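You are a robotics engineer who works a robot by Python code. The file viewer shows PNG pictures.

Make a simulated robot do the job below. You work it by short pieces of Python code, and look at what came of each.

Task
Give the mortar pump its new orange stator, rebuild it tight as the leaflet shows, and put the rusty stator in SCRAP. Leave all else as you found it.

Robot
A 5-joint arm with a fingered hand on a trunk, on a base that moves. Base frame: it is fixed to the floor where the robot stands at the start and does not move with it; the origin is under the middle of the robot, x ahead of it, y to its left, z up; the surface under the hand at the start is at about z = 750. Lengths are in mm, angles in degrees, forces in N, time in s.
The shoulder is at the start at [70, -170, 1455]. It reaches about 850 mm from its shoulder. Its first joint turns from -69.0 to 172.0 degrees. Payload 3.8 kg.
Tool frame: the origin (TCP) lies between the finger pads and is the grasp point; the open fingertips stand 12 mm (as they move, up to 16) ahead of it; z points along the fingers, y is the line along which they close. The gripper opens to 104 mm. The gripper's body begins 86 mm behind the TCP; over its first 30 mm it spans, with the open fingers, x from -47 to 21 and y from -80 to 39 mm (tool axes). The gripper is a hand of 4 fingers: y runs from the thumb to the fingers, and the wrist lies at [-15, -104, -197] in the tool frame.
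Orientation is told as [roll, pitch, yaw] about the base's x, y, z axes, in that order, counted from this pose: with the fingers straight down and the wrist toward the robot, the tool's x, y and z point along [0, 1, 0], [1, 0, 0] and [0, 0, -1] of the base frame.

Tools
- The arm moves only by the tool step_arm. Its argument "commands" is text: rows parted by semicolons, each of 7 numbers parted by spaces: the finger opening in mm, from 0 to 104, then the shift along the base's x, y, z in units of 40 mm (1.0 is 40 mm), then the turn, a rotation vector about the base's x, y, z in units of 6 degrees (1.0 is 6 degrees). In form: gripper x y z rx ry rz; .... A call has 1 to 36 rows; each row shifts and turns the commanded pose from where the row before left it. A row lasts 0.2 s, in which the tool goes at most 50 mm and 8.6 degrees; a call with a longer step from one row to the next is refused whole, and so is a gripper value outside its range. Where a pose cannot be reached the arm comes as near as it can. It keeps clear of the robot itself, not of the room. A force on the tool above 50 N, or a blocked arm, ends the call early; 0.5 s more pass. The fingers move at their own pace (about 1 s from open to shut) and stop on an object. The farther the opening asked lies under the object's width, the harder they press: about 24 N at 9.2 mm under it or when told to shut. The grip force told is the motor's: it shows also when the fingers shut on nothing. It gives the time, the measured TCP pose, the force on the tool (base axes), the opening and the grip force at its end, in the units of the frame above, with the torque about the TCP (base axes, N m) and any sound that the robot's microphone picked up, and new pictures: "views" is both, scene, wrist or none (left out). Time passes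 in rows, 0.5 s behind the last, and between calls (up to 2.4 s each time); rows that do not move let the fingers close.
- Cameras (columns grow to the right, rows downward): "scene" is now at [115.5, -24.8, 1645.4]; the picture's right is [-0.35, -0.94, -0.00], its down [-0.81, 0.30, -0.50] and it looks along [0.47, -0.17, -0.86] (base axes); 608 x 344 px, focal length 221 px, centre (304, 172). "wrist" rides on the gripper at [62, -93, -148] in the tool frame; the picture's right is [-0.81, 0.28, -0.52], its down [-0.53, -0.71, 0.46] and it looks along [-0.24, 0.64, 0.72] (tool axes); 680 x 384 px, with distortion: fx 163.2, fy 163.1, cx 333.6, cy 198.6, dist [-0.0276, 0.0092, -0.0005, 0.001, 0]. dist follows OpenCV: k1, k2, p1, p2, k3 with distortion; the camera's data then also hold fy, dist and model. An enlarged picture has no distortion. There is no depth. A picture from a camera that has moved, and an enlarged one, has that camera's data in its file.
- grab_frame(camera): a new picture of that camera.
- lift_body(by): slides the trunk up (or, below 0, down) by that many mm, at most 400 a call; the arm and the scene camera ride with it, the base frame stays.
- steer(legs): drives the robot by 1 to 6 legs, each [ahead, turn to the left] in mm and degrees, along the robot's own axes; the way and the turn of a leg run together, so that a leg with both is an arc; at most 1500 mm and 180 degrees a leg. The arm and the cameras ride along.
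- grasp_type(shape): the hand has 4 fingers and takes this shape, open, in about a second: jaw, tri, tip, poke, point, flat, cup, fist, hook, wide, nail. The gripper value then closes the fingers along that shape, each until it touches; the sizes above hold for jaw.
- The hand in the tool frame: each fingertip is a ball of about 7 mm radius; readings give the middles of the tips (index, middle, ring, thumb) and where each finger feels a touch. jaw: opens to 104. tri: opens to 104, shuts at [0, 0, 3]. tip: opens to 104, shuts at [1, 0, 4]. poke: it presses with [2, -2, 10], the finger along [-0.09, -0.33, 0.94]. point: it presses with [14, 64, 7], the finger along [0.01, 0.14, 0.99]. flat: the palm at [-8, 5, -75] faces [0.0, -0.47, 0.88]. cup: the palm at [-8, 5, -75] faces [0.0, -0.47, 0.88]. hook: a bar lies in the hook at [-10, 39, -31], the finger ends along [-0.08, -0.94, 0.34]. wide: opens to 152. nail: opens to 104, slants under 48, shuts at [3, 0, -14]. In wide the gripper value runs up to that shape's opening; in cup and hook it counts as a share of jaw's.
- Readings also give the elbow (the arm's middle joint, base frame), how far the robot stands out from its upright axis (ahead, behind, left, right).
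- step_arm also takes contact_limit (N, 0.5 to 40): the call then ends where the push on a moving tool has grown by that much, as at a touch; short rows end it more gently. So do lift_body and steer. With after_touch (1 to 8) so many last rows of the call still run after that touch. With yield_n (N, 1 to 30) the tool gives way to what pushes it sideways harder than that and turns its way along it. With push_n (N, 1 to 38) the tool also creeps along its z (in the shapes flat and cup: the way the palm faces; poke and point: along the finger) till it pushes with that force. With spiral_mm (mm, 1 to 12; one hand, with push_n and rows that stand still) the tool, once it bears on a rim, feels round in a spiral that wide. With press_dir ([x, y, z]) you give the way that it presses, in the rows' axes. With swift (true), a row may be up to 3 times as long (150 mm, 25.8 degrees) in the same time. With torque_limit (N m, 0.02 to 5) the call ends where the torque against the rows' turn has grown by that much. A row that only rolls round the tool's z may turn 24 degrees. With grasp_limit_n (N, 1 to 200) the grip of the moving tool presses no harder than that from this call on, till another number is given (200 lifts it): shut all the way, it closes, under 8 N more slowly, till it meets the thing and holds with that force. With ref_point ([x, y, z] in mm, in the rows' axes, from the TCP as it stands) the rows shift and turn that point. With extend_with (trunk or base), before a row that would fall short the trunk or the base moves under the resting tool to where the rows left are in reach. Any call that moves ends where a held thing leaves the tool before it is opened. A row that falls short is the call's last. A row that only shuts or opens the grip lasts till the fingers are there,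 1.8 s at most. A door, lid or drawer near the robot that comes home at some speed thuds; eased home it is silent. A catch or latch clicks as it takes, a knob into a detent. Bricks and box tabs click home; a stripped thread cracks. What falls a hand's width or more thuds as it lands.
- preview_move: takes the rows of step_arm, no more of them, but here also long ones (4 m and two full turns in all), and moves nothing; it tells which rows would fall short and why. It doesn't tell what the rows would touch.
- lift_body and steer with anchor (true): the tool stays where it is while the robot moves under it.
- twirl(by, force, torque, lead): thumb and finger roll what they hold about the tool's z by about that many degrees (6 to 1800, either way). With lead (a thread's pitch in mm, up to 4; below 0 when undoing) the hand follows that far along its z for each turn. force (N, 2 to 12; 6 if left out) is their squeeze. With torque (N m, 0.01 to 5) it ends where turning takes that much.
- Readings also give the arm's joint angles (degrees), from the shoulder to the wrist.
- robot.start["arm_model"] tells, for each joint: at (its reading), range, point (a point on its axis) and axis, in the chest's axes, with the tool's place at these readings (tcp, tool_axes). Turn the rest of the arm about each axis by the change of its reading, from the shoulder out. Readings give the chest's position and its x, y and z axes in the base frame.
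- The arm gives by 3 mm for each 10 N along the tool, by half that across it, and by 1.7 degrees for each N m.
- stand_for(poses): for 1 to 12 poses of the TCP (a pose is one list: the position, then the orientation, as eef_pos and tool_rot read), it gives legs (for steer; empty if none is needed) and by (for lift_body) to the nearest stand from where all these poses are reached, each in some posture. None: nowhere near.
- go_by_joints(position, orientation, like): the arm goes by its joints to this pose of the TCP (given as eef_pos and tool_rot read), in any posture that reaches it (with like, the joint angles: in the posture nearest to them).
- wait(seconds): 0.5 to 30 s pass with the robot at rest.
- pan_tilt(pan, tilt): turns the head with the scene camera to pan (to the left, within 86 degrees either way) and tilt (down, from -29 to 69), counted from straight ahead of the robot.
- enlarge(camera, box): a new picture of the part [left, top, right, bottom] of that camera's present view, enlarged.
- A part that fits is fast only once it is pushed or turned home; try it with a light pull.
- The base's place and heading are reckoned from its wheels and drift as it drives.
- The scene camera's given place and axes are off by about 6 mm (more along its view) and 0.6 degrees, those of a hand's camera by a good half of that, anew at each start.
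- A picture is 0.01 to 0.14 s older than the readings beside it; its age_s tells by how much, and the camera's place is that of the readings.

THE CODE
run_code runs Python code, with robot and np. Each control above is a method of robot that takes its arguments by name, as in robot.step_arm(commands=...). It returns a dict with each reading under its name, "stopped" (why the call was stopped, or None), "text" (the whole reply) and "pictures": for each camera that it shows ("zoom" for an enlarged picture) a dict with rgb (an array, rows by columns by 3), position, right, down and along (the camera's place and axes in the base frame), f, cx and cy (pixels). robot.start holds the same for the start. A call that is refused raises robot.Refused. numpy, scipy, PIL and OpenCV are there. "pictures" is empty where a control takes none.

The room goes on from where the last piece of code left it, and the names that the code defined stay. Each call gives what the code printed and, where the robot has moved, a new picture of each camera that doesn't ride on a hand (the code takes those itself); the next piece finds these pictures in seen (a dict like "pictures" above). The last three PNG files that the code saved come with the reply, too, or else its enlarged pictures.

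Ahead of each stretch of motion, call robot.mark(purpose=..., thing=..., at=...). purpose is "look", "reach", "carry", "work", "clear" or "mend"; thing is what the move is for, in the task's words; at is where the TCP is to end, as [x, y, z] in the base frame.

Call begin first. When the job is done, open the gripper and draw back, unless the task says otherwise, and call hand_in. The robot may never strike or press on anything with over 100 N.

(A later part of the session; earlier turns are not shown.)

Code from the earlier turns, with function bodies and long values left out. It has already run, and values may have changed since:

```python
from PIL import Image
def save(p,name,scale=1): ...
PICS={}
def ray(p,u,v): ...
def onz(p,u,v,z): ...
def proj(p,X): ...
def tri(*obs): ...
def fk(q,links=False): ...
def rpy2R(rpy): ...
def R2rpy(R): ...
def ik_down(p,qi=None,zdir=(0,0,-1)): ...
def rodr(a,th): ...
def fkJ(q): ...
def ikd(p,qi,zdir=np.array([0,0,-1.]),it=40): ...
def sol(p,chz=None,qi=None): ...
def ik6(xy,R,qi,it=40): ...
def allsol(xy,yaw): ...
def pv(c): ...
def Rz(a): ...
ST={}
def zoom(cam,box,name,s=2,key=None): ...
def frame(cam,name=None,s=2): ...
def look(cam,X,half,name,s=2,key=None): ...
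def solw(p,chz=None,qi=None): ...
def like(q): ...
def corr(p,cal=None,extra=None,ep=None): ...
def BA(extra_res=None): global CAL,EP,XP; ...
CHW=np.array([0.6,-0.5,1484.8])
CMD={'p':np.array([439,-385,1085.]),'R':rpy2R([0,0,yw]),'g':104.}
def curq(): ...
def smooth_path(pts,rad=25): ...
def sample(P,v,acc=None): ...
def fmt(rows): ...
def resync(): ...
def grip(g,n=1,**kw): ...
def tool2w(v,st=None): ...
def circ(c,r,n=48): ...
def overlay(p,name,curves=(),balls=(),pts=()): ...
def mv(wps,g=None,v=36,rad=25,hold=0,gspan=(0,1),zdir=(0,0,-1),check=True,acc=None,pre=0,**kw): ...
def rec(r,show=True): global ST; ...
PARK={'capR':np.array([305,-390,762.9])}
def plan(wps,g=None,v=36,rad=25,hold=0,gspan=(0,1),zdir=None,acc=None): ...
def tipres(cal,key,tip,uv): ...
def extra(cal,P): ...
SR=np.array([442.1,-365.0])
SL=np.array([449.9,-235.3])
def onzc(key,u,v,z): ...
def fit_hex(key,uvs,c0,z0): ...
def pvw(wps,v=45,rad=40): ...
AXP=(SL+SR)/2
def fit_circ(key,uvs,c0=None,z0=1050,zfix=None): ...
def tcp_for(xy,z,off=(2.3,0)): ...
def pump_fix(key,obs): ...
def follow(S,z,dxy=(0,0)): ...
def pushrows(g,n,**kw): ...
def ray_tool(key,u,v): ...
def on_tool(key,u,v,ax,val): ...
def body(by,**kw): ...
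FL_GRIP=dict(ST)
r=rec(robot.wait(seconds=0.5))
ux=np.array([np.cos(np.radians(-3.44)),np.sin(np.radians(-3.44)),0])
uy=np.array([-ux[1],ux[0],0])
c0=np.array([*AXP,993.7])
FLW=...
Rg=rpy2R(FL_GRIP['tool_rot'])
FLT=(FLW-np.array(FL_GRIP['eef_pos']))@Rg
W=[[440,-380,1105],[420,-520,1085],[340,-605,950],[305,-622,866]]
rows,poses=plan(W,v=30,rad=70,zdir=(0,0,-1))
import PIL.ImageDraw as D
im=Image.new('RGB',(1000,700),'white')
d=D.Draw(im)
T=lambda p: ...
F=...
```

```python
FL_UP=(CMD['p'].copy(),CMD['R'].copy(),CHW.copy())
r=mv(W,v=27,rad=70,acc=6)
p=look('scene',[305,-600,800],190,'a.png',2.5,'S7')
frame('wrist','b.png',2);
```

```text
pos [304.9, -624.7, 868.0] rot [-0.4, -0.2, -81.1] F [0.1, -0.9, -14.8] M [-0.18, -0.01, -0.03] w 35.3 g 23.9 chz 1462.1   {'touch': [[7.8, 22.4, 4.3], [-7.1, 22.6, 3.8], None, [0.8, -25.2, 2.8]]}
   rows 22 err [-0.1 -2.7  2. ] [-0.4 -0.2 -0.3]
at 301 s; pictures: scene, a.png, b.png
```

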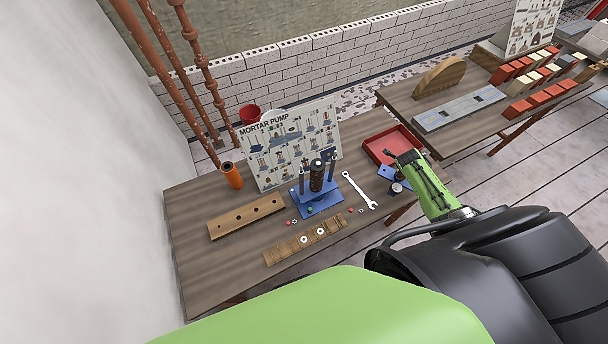

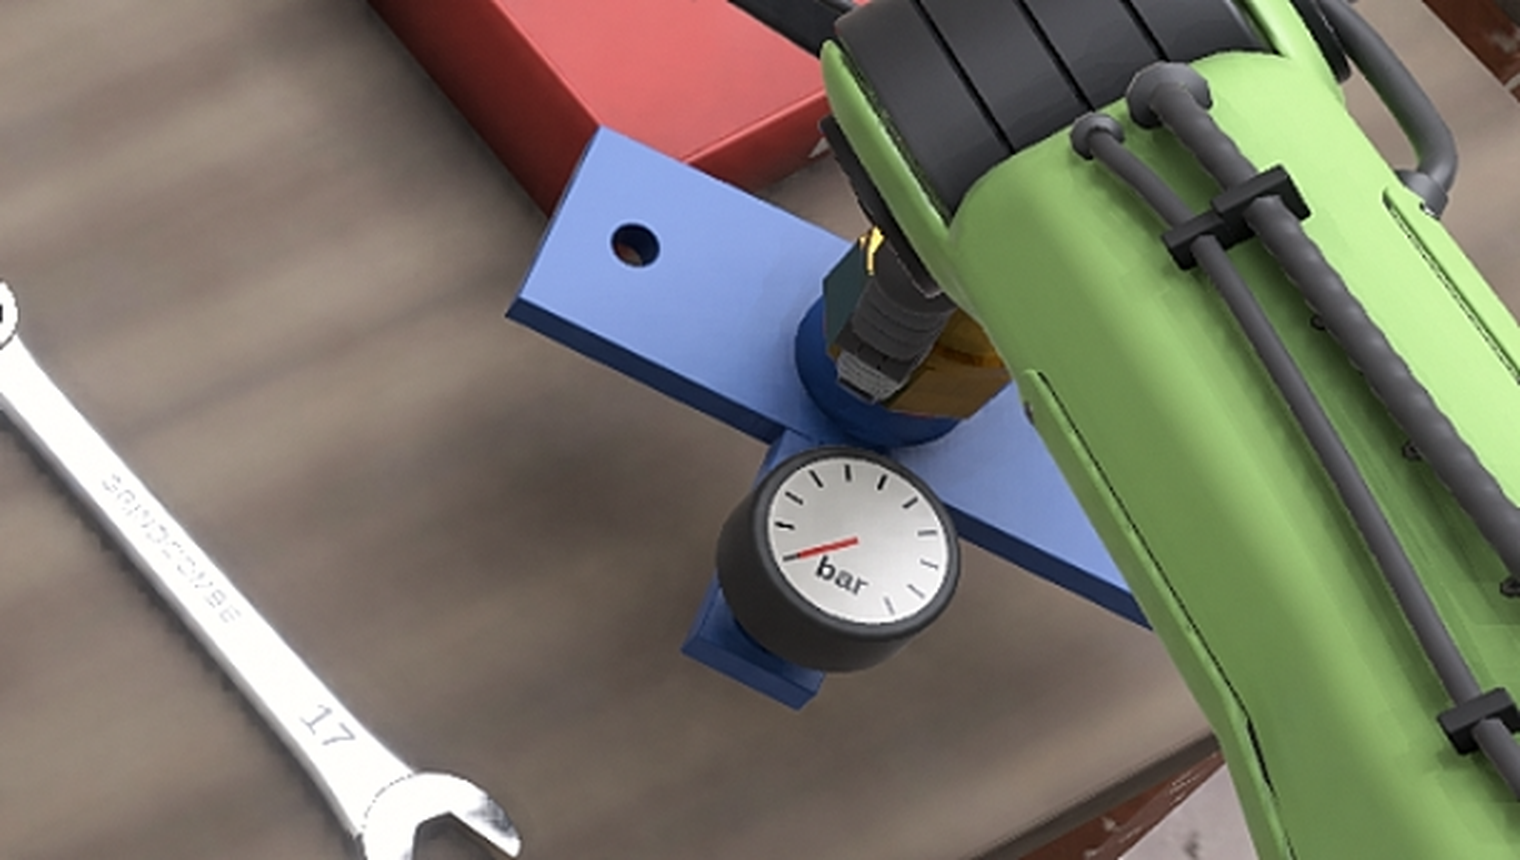

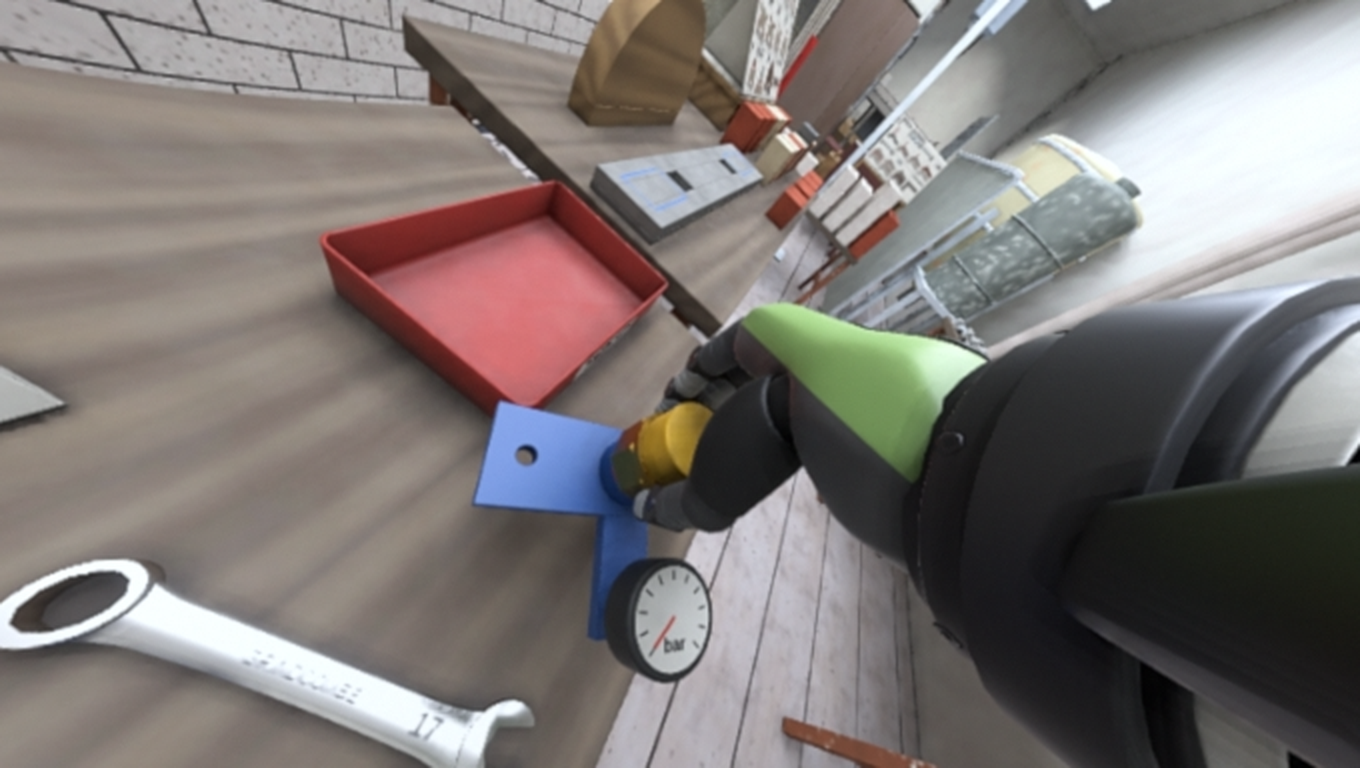

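```python
look('scene',[446,-300,1000],100,'a.png',2.5,'S8')
r=body(-78,contact_limit=12)
r=rec(robot.wait(seconds=0.5))
look('scene',[305,-600,780],190,'b.png',2,'S9')
look('scene',[446,-300,1000],100,'c.png',2.5,'S10');
```

```text
pos [308.5, -623.3, 805.6] rot [-0.6, 0.1, -81.2] F [0.1, -1.3, -10.5] M [0.14, 0.05, 0.02] w 35.3 g 24.2 chz 1398.2 STOP: the force on the tool changed by as much as was asked; the commanded pose is now the measured one {'touch': [[8.8, 24.2, 5.0], [-6.6, 23.1, 3.9], None, [1.5, -24.0, 3.4]]}
   chest model 1401.4 travel [-853.0, 87.0] err [ 3.5 -1.3  2. ]
pos [308.2, -623.6, 805.6] rot [-0.6, 0.0, -81.2] F [1.0, 0.4, -8.7] M [0.16, 0.06, 0.04] w 35.3 g 23.7 chz 1398.2   {'mean force': [0.35, 0.18, -9.28], 'touch': [[9.6, 23.9, 5.3], [-7.1, 23.0, 3.6], None, [0.9, -24.6, 2.9]]}
at 306 s; pictures: scene, a.png, b.png, c.png
```

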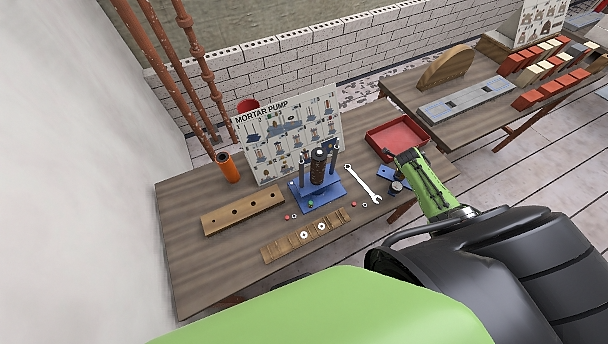

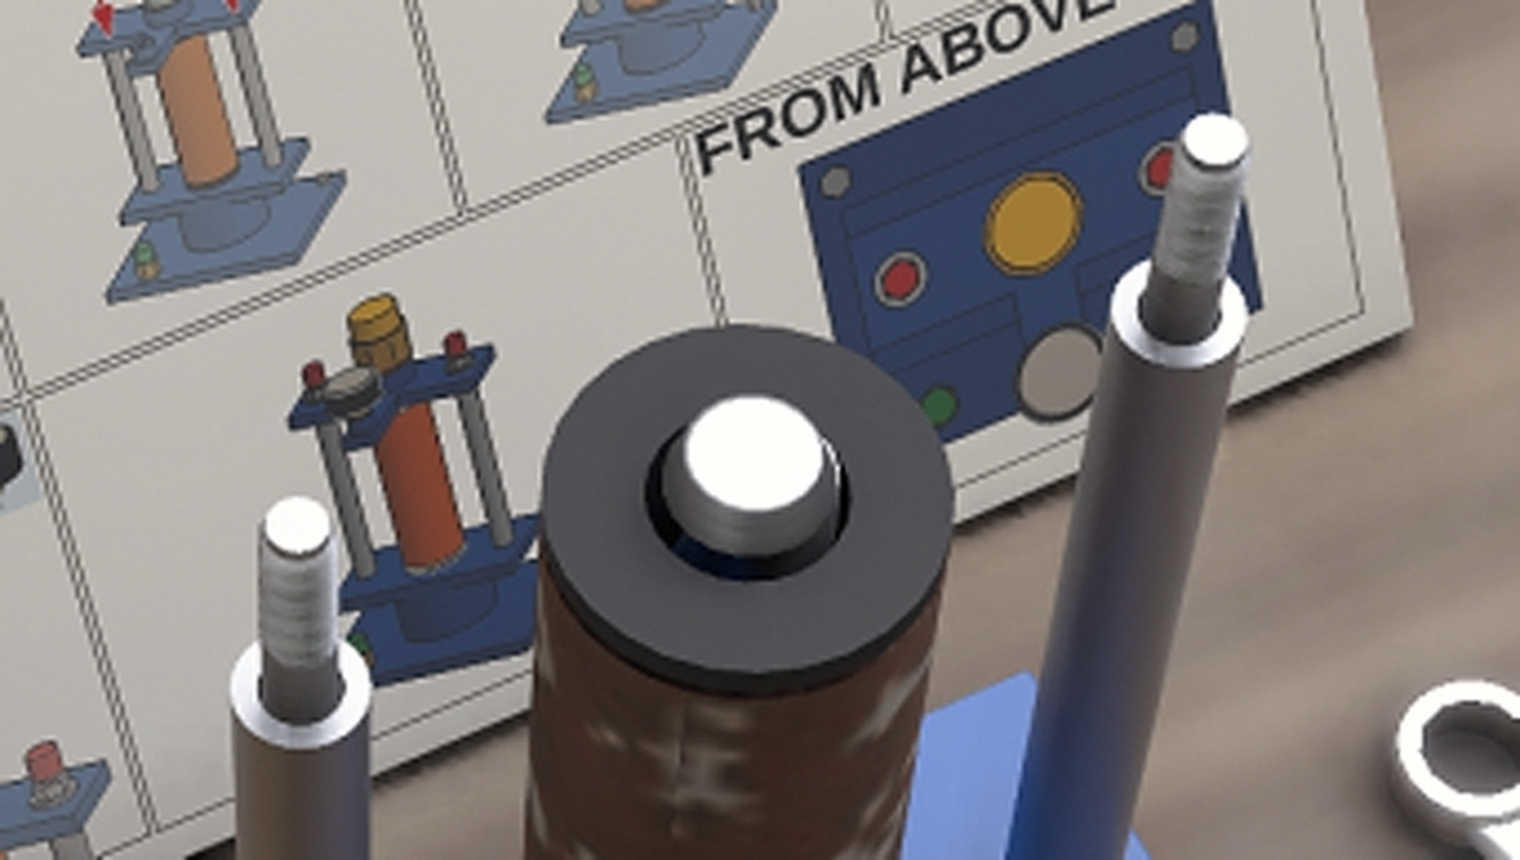

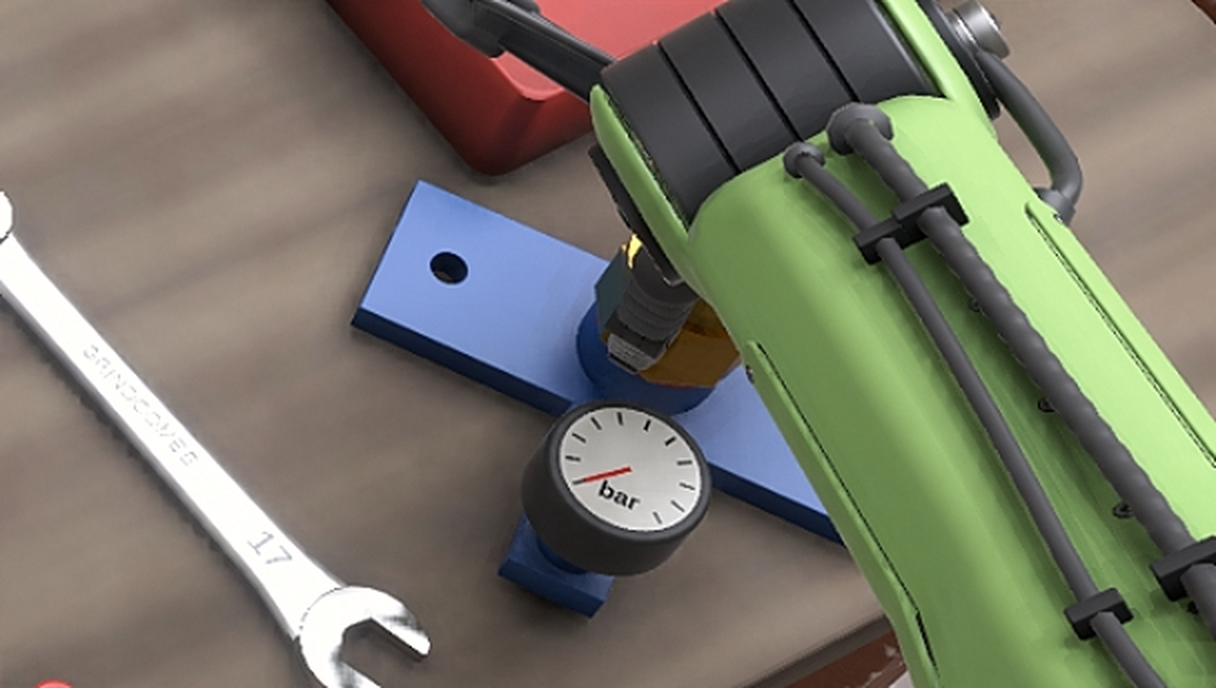

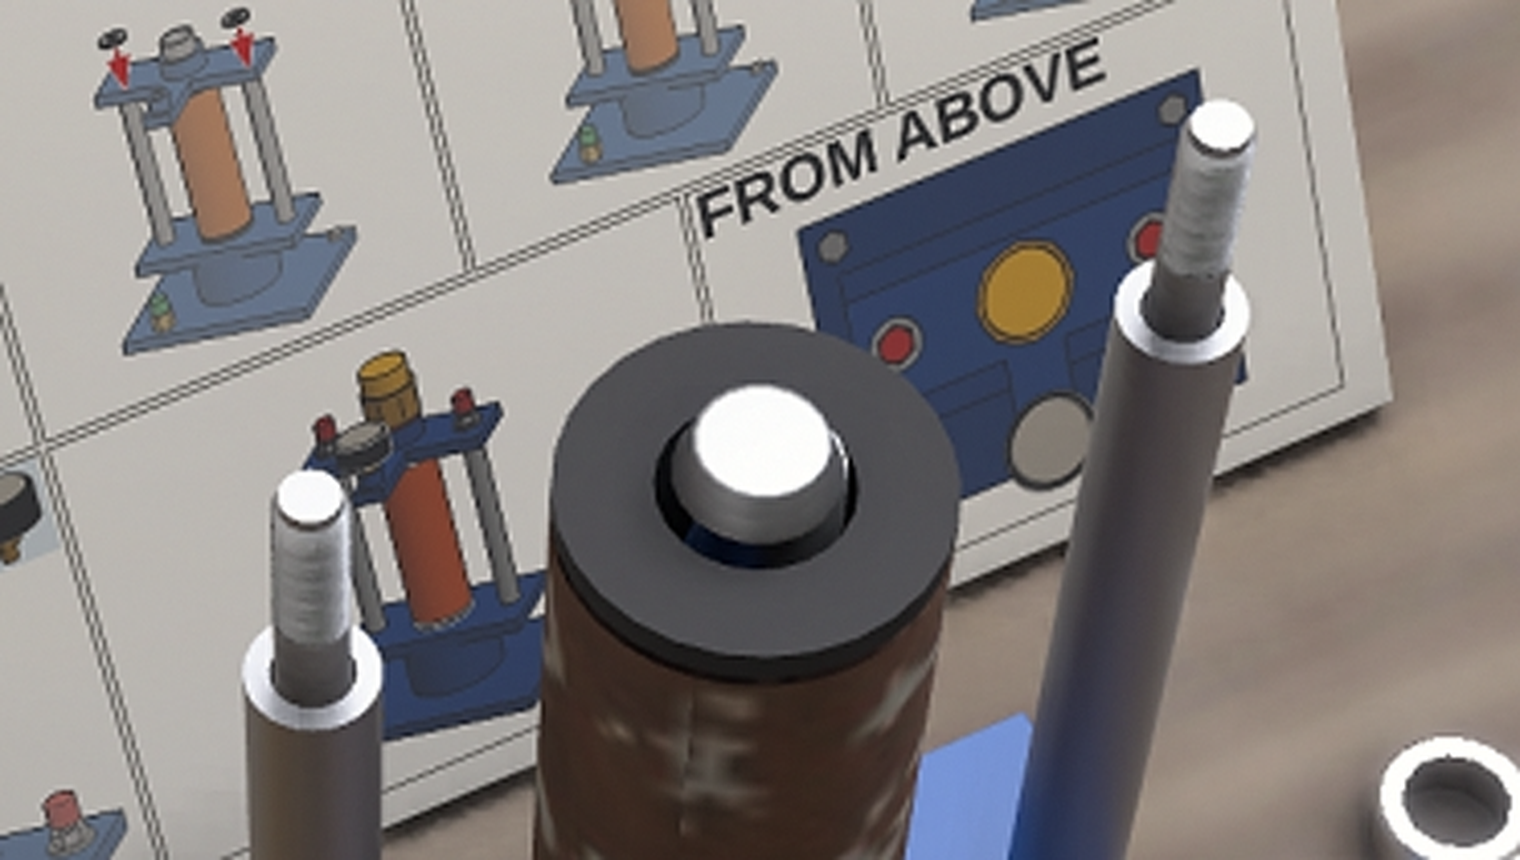

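```python
CMD['p']=np.array([308.5,-623.3,805.6]);CMD['R']=rpy2R([-0.6,0.1,-81.2])
r=body(-4)
r=rec(robot.wait(seconds=0.5))
if r['mean force'][2]<-3:
    r=body(-2.5);r=rec(robot.wait(seconds=0.5))
look('wrist',[305,-600,780],130,'a.png',2.5,'W41');
```

```text
pos [308.2, -623.5, 805.1] rot [-0.5, 0.0, -81.2] F [-0.5, -1.7, -2.7] M [0.12, 0.07, 0.01] w 35.3 g 23.5 chz 1399.2   {'touch': [[9.7, 24.0, 5.1], [-6.6, 22.8, 3.6], None, [1.0, -24.5, 3.4]]}
   chest model 1397.4 travel [-849.0, 91.0] err [-0.3 -0.2  3.5]
pos [308.0, -623.9, 805.3] rot [-0.5, 0.1, -81.2] F [-0.2, -2.3, 0.1] M [0.14, 0.04, 0.0] w 35.3 g 23.9 chz 1399.1   {'mean force': [-0.64, -1.59, -1.08], 'touch': [[8.8, 23.7, 5.2], [-7.1, 23.5, 4.3], None, [1.0, -23.5, 2.8]]}
at 307 s; pictures: scene, a.png
```

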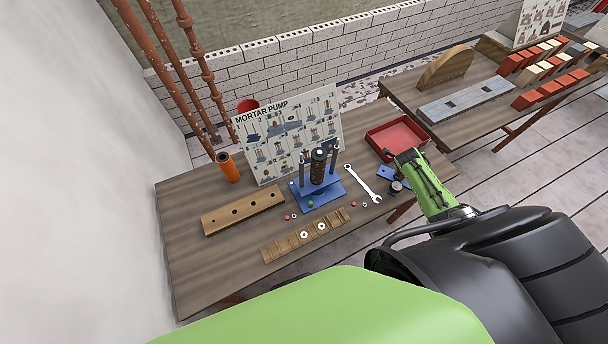

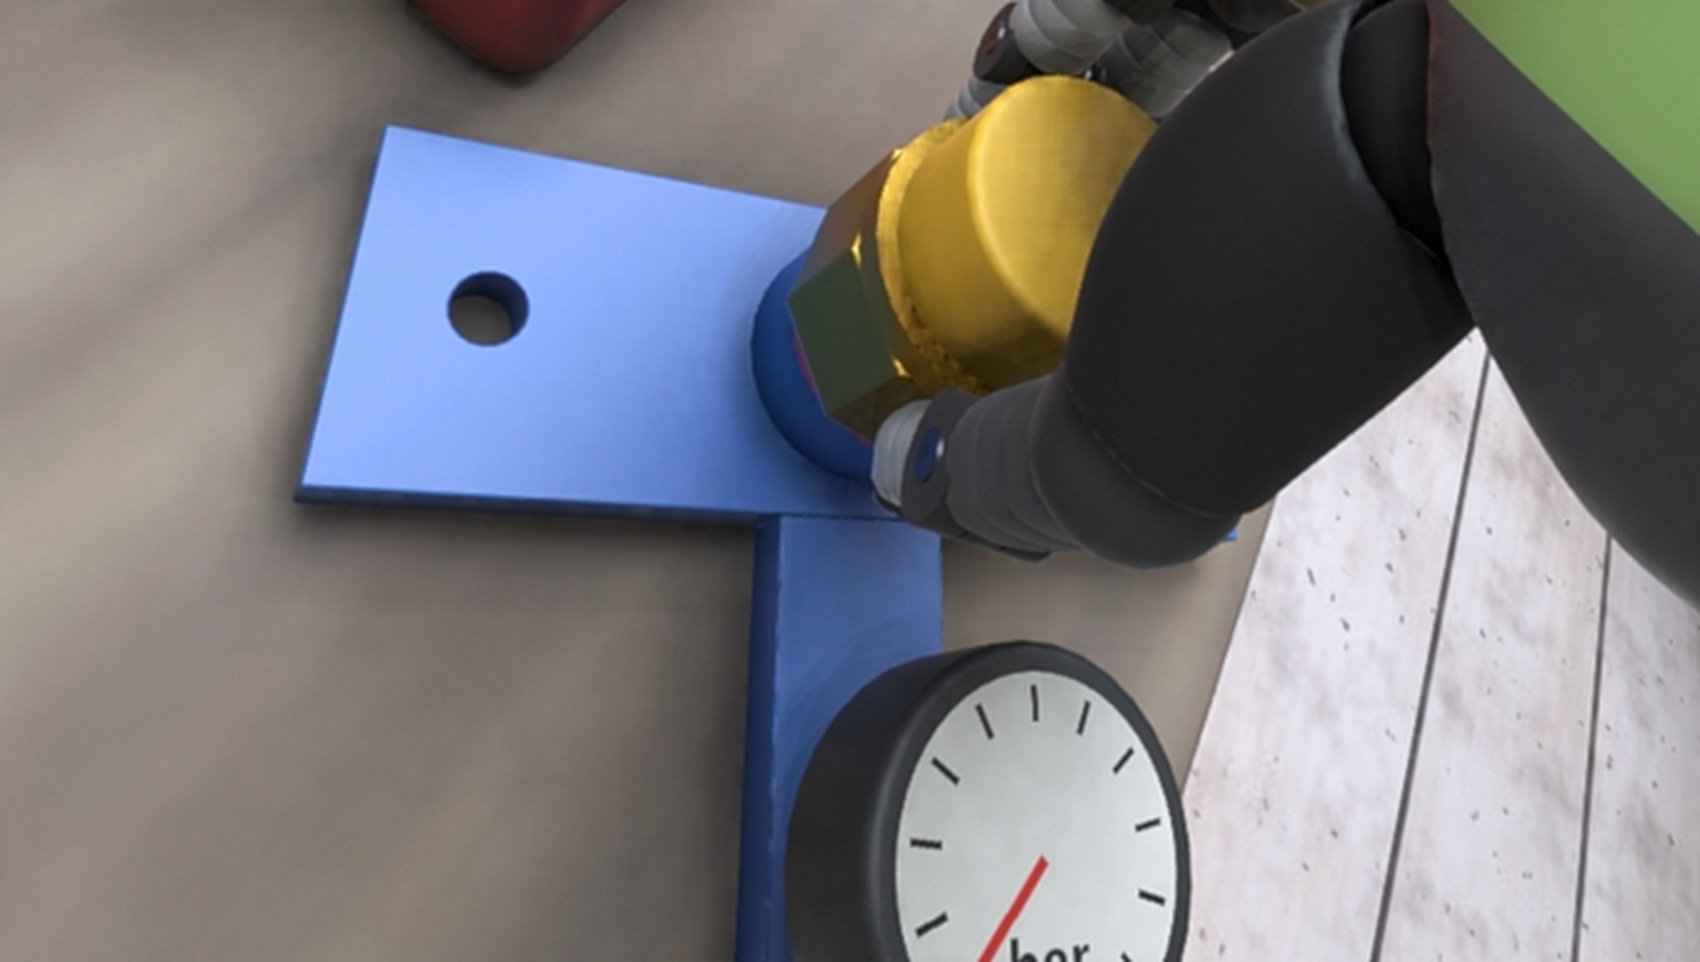

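```python
print(pump_fix('S10',[([*SL,1030.5],(309,496)),([*SR,1030.5],(1221,124))]))
def z_on_axis(key,uv,xy):
    o,d=ray(corr(PICS[key]),*uv);t=((np.array(xy)-o[:2])@d[:2])/(d[:2]@d[:2]);X=o+t*d;return X
print('sleeveL',z_on_axis('S10',(312,672),SL),'sleeveR',z_on_axis('S10',(1182,311),SR))
print('gasket top',fit_circ('S10',[(755,321),(900,380),(960,490),(900,610),(760,656),(610,605),(552,490),(610,372)],AXP,993))
print('gasket hole',fit_circ('S10',[(655,485),(700,555),(760,569),(830,545),(858,488)],AXP,993))
print('gasket bottom',fit_circ('S10',[(600,622),(680,672),(760,683),(840,668),(915,620)],AXP,990))
print('rotor top',fit_circ('S10',[(762,385),(831,440),(762,497),(693,440)],AXP,1000))
# flange pose in the hand, before the lift and now
for key,uvs in [('W38',[(391,279),(305,645),(790,675)]),('W40',[(403,187),(301,596),(826,640)]),('W41',[(387,125),(301,486),(778,516)])]:
    zt=-(1003.7-1043.9)
    print(key,[on_tool(key,*uv,2,zt) for uv in uvs])
print('gauge',on_tool('W41',1044,858,2,-9.4))
```

```text
(array([-0.5,  0.3, -1. ]), np.float64(3.2))
sleeveL [ 450.  -235.1  990.5] sleeveR [ 441.9 -365.2  991.6]
gasket top (array([ 26.9, 991.3]), np.float64(0.27))
gasket hole (array([ 13.4, 991.6]), np.float64(0.09))
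gasket bottom (array([ 26.6, 984.6]), np.float64(0.17))
rotor top (array([   9. , 1001.8]), np.float64(0.14))
W38 [array([89.4, -2.8, 40.2]), array([ 68.7, -54.8,  40.2]), array([  3.4, -29.3,  40.2])]
W40 [array([94.3, -0.3, 40.2]), array([ 72.6, -54.9,  40.2]), array([  7.2, -30.6,  40.2])]
W41 [array([90.7, -5.9, 40.2]), array([ 70.2, -57.2,  40.2]), array([  6.2, -32.3,  40.2])]
gauge [-24.8 -69.6  -9.4]
at 307 s; pictures: none, as the robot has not moved
```

```python
robot.mark(purpose='clear',thing='top flange',at=[308,-623,890])
r=grip(54,3)
PARK['flange']=(CMD['p'].copy(),CMD['R'].copy(),CHW.copy());PARK['flange_m']=dict(ST)
look('wrist',[305,-600,780],130,'a.png',2.5,'W42')
r=body(86)
look('scene',[305,-600,780],190,'b.png',2,'S11');
```

```text
pos [307.2, -620.7, 807.3] rot [-0.9, 0.2, -81.3] F [-1.0, 0.6, -0.3] M [-0.01, -0.02, -0.02] w 54.5 g 0.0 chz 1399.1   {'mean force': [-0.1, -0.35, -2.91]}
   tips [[9.3, 34.7, 4.4], [-9.2, 34.8, 4.5], [-25.3, -6.9, -56.6], [-0.5, -34.7, 3.3]]
pos [307.2, -620.5, 893.2] rot [-0.9, 0.2, -81.3] F [0.2, 0.1, 0.8] M [-0.03, 0.0, 0.01] w 54.2 g 0.0 chz 1482.1   
   chest model 1483.4 travel [-937.0, 3.0] err [-1.3  2.8  5.6]
at 312 s; pictures: scene, a.png, b.png
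```

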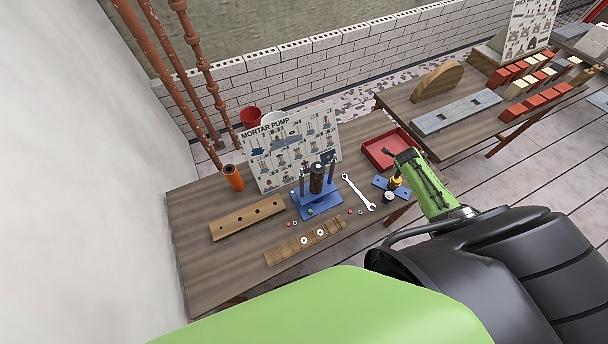

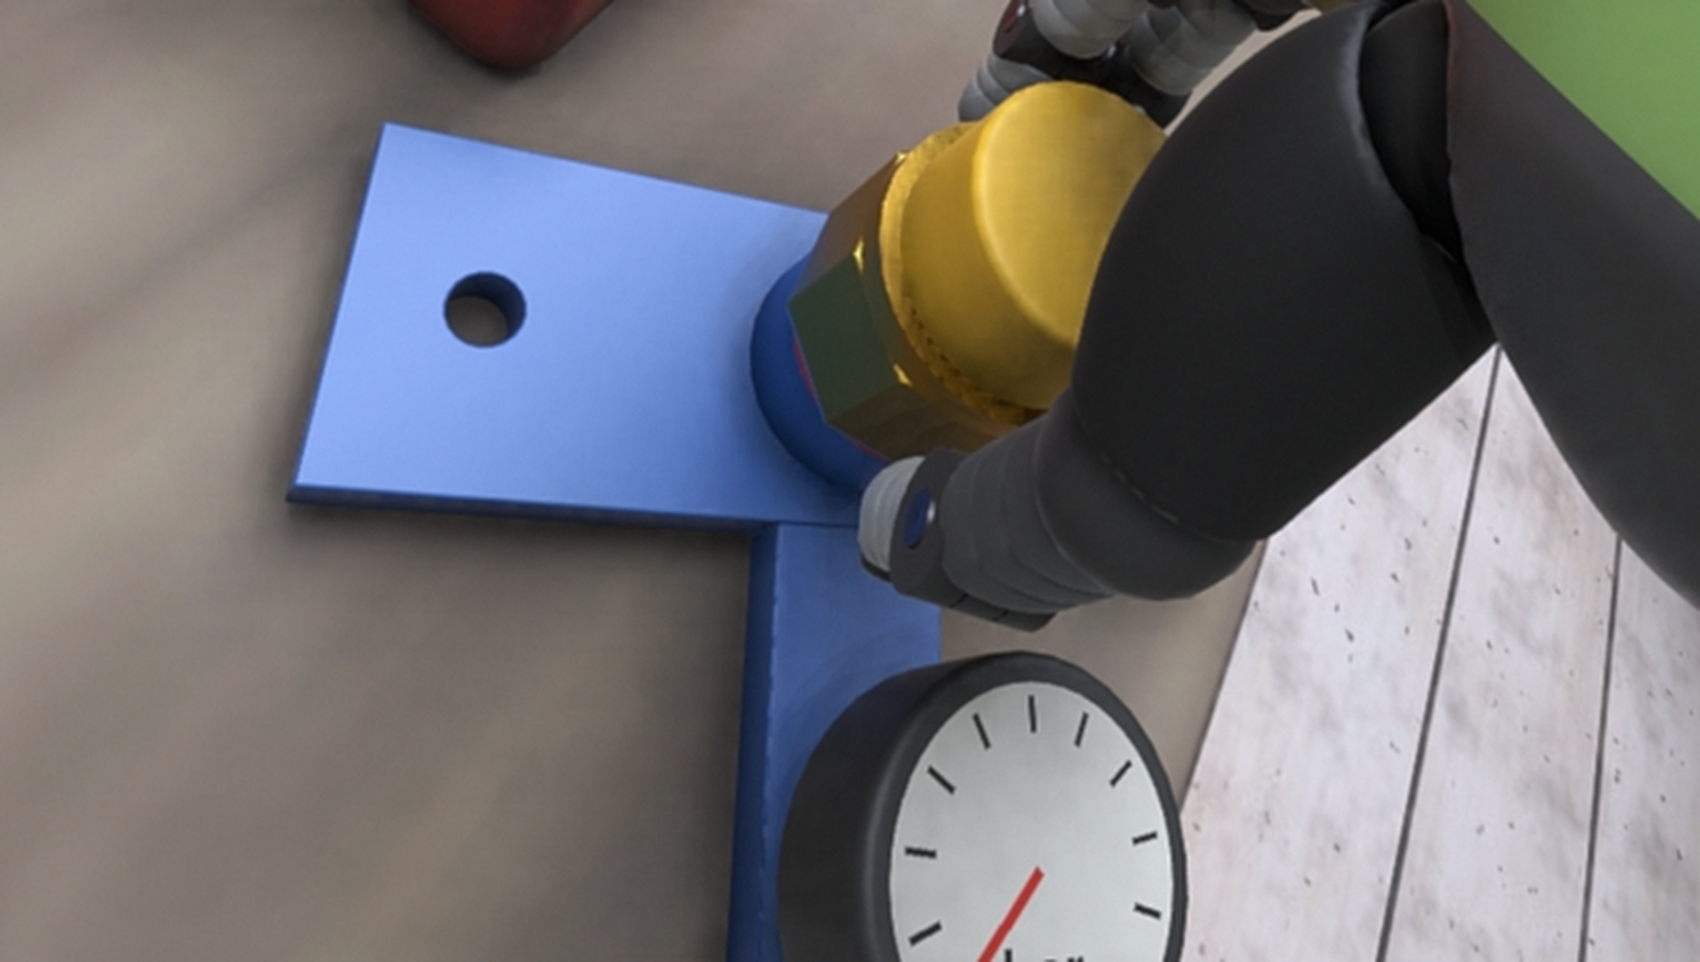

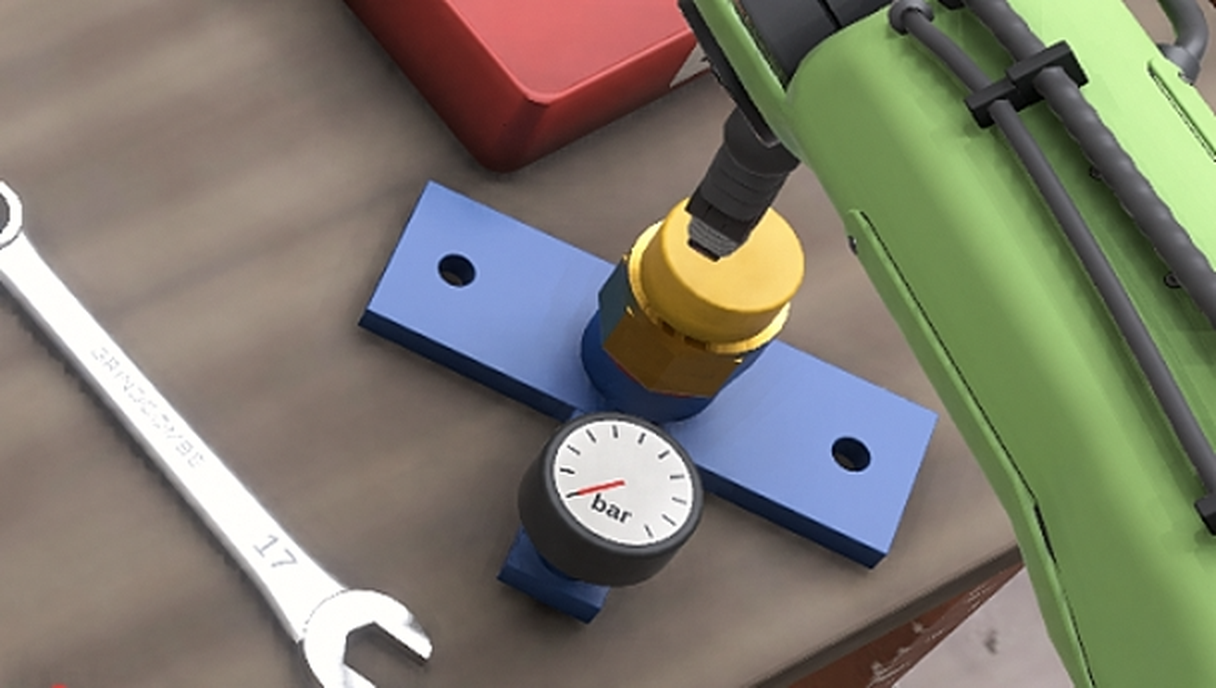

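```python
resync();CHW=np.array([0.3,-0.5,1485.0]);CMD['g']=54
robot.mark(purpose='reach',thing='upper gasket',at=[446,-300,995])
W=[[330,-600,960],[420,-480,1075],[446,-330,1070],[446,-300.2,1062],[446,-300.2,1018]]
print(pvw(W,44,40))
r=mv(W,g=66,v=44,rad=40);print(ST['fingertips'])
look('wrist',[446,-295,1005],100,'a.png',2.5,'W43');
```

```text
ok
pos [445.7, -300.6, 1018.5] rot [0.1, -0.3, -22.0] F [-0.6, 0.1, -0.2] M [0.01, 0.0, 0.02] w 65.8 g 0.1 chz 1482.8   
   rows 17 err [-0.3 -0.4  0.5] [ 0.1 -0.3 -0.2]
[[9.3, 39.6, 4.2], [-9.4, 40.1, 4.5], [-25.3, -6.9, -56.6], [-0.1, -40.7, 2.5]]
at 316 s; pictures: scene, a.png
```

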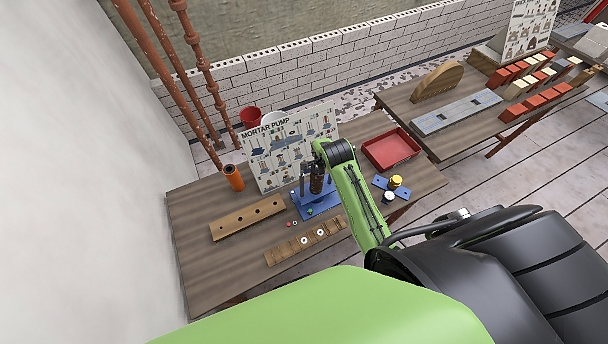

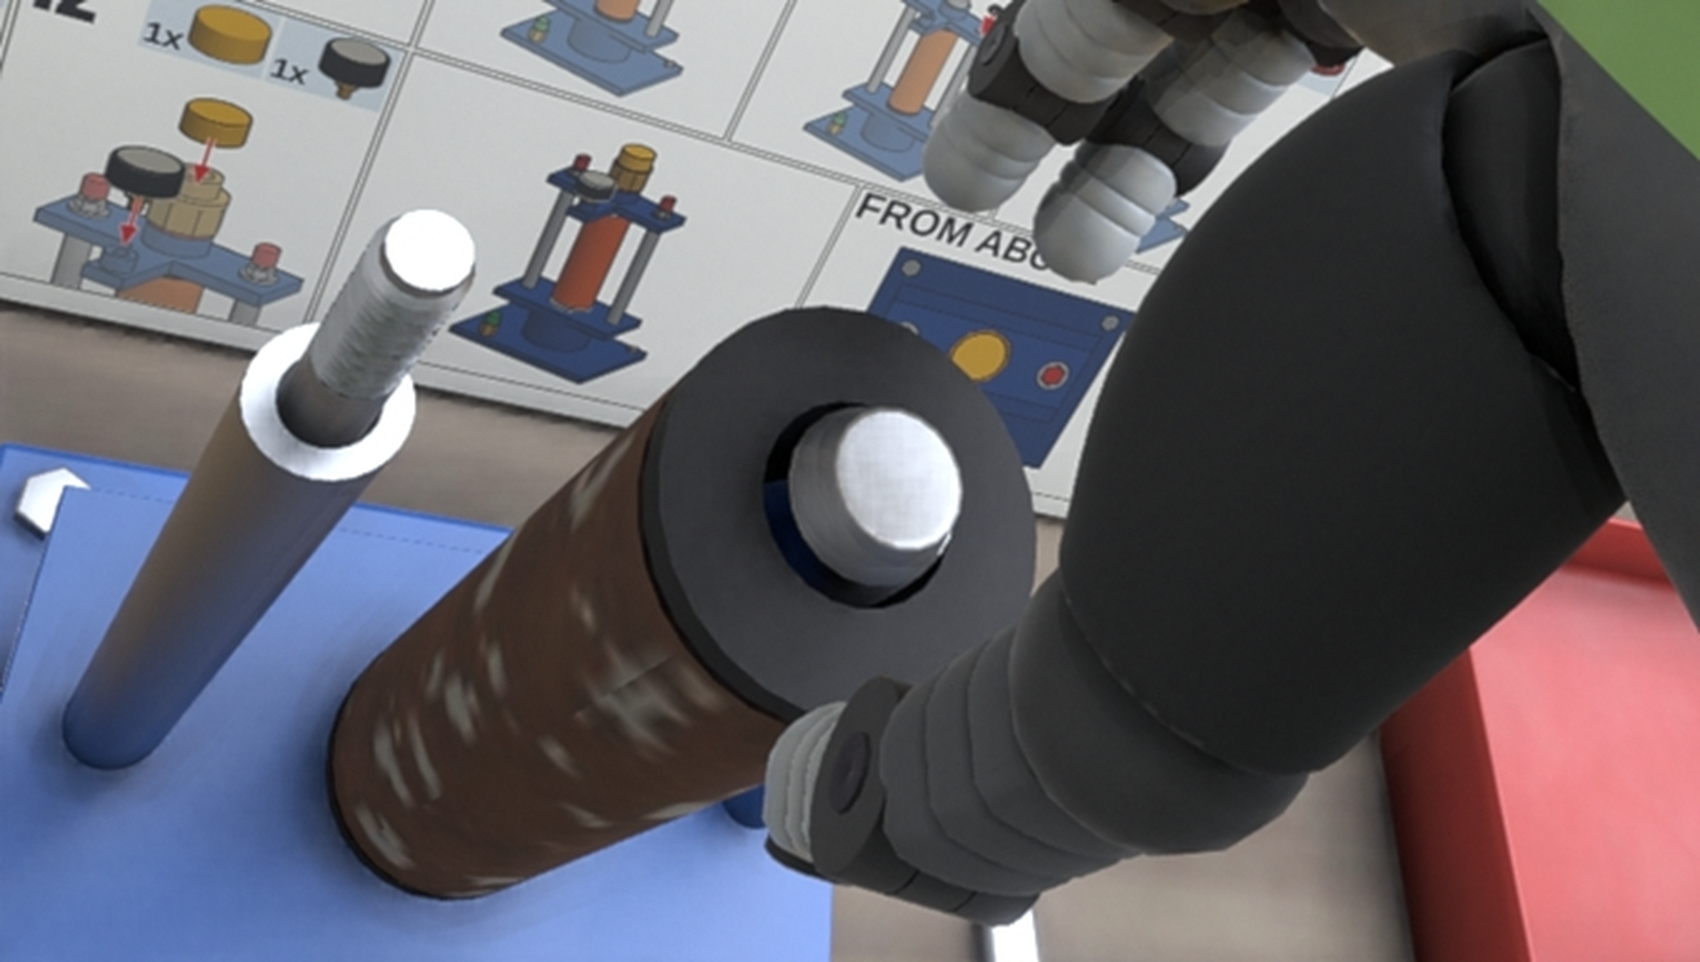

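```python
G=[(820,307),(900,327),(985,400),(1030,490),(1030,570),(660,500),(670,400),(740,330),(690,600),(750,677)]
print(pump_fix('W43',[([*SL,1030.5],(429,249)),([*SL,991.5],(328,401))]))
print(fit_circ('W43',G,AXP,991))
for z in (990,991.5,993): print(z,fit_circ('W43',G,zfix=z))
print('lower rim',fit_circ('W43',[(640,500),(652,580),(690,645),(745,700),(785,722),(645,440)],AXP,987))
print('rotor',fit_circ('W43',[(890,409),(960,480),(905,548),(836,475)],AXP,1001))
r=mv([[446.2,-300.0,994.6]],v=8,acc=4,contact_limit=4)
r=grip(0,3,grasp_limit_n=4)
look('wrist',[446,-298,995],80,'a.png',2.5,'W44');
```

```text
(array([-0.1,  0.6, -0.6]), np.float64(3.4))
(array([ 26.8, 992.6]), np.float64(0.34))
990 (array([  27.2,  446.8, -301.7]), np.float64(0.33))
991.5 (array([  27. ,  446.3, -300.9]), np.float64(0.32))
993 (array([  26.8,  445.7, -300. ]), np.float64(0.32))
lower rim (array([ 27.7, 988.5]), np.float64(0.15))
rotor (array([   8.8, 1003.4]), np.float64(0.23))
pos [445.8, -300.0, 994.4] rot [0.2, -0.2, -21.5] F [-0.5, -0.5, -1.0] M [-0.01, 0.0, -0.03] w 65.8 g 0.1 chz 1482.8   
   rows 4 err [-0.4  0.  -0.2] [ 0.2 -0.2 -0.3]
pos [445.5, -300.5, 994.4] rot [0.2, -0.3, -21.5] F [1.2, -0.5, 0.2] M [0.03, 0.03, -0.01] w 47.4 g 3.7 chz 1482.8   {'mean force': [0.04, -0.02, 0.07], 'touch': [[8.6, 24.5, 4.3], [-6.1, 24.9, 3.7], None, [0.5, -27.0, 2.6]]}
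   tips [[8.8, 29.8, 3.9], [-8.4, 30.8, 3.8], [-24.9, -6.0, -61.6], [-0.7, -33.1, 3.0]]
at 319 s; pictures: scene, a.png
```

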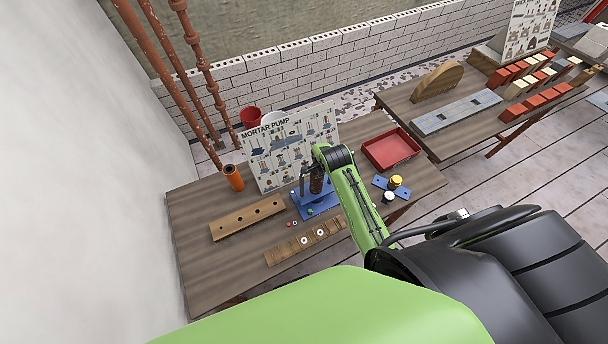

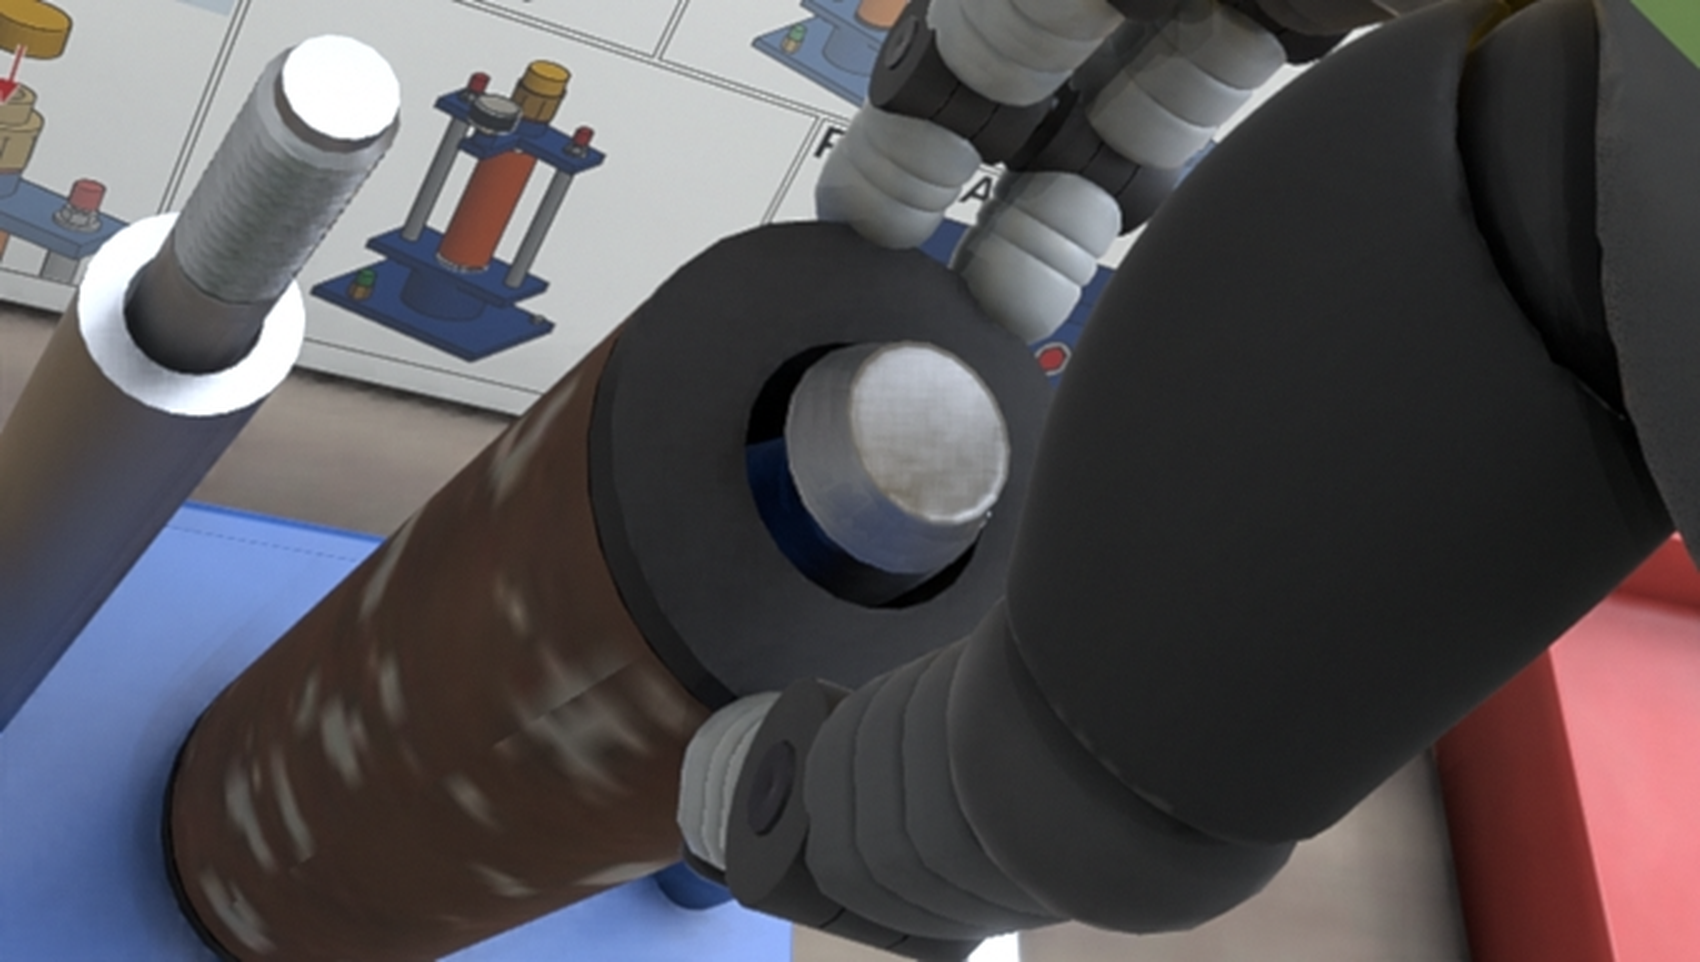

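```python
robot.mark(purpose='carry',thing='upper gasket',at=[296,-196,770])
GK_GRIP=dict(ST)
r=mv([CMD['p']+[0,0,28]],v=6,acc=2,contact_limit=5)
look('wrist',[446,-298,1010],80,'a.png',2.5,'W45');
```

```text
pos [445.6, -299.4, 1022.6] rot [-0.1, -0.3, -21.7] F [-0.5, -0.1, 0.8] M [-0.02, 0.01, -0.01] w 47.1 g 4.1 chz 1482.8   {'touch': [[8.8, 24.8, 4.5], [-5.7, 24.7, 4.2], None, [0.9, -27.2, 3.0]]}
   rows 7 err [-0.6  0.6  0. ] [-0.1 -0.3  0.2]
at 321 s; pictures: scene, a.png
```

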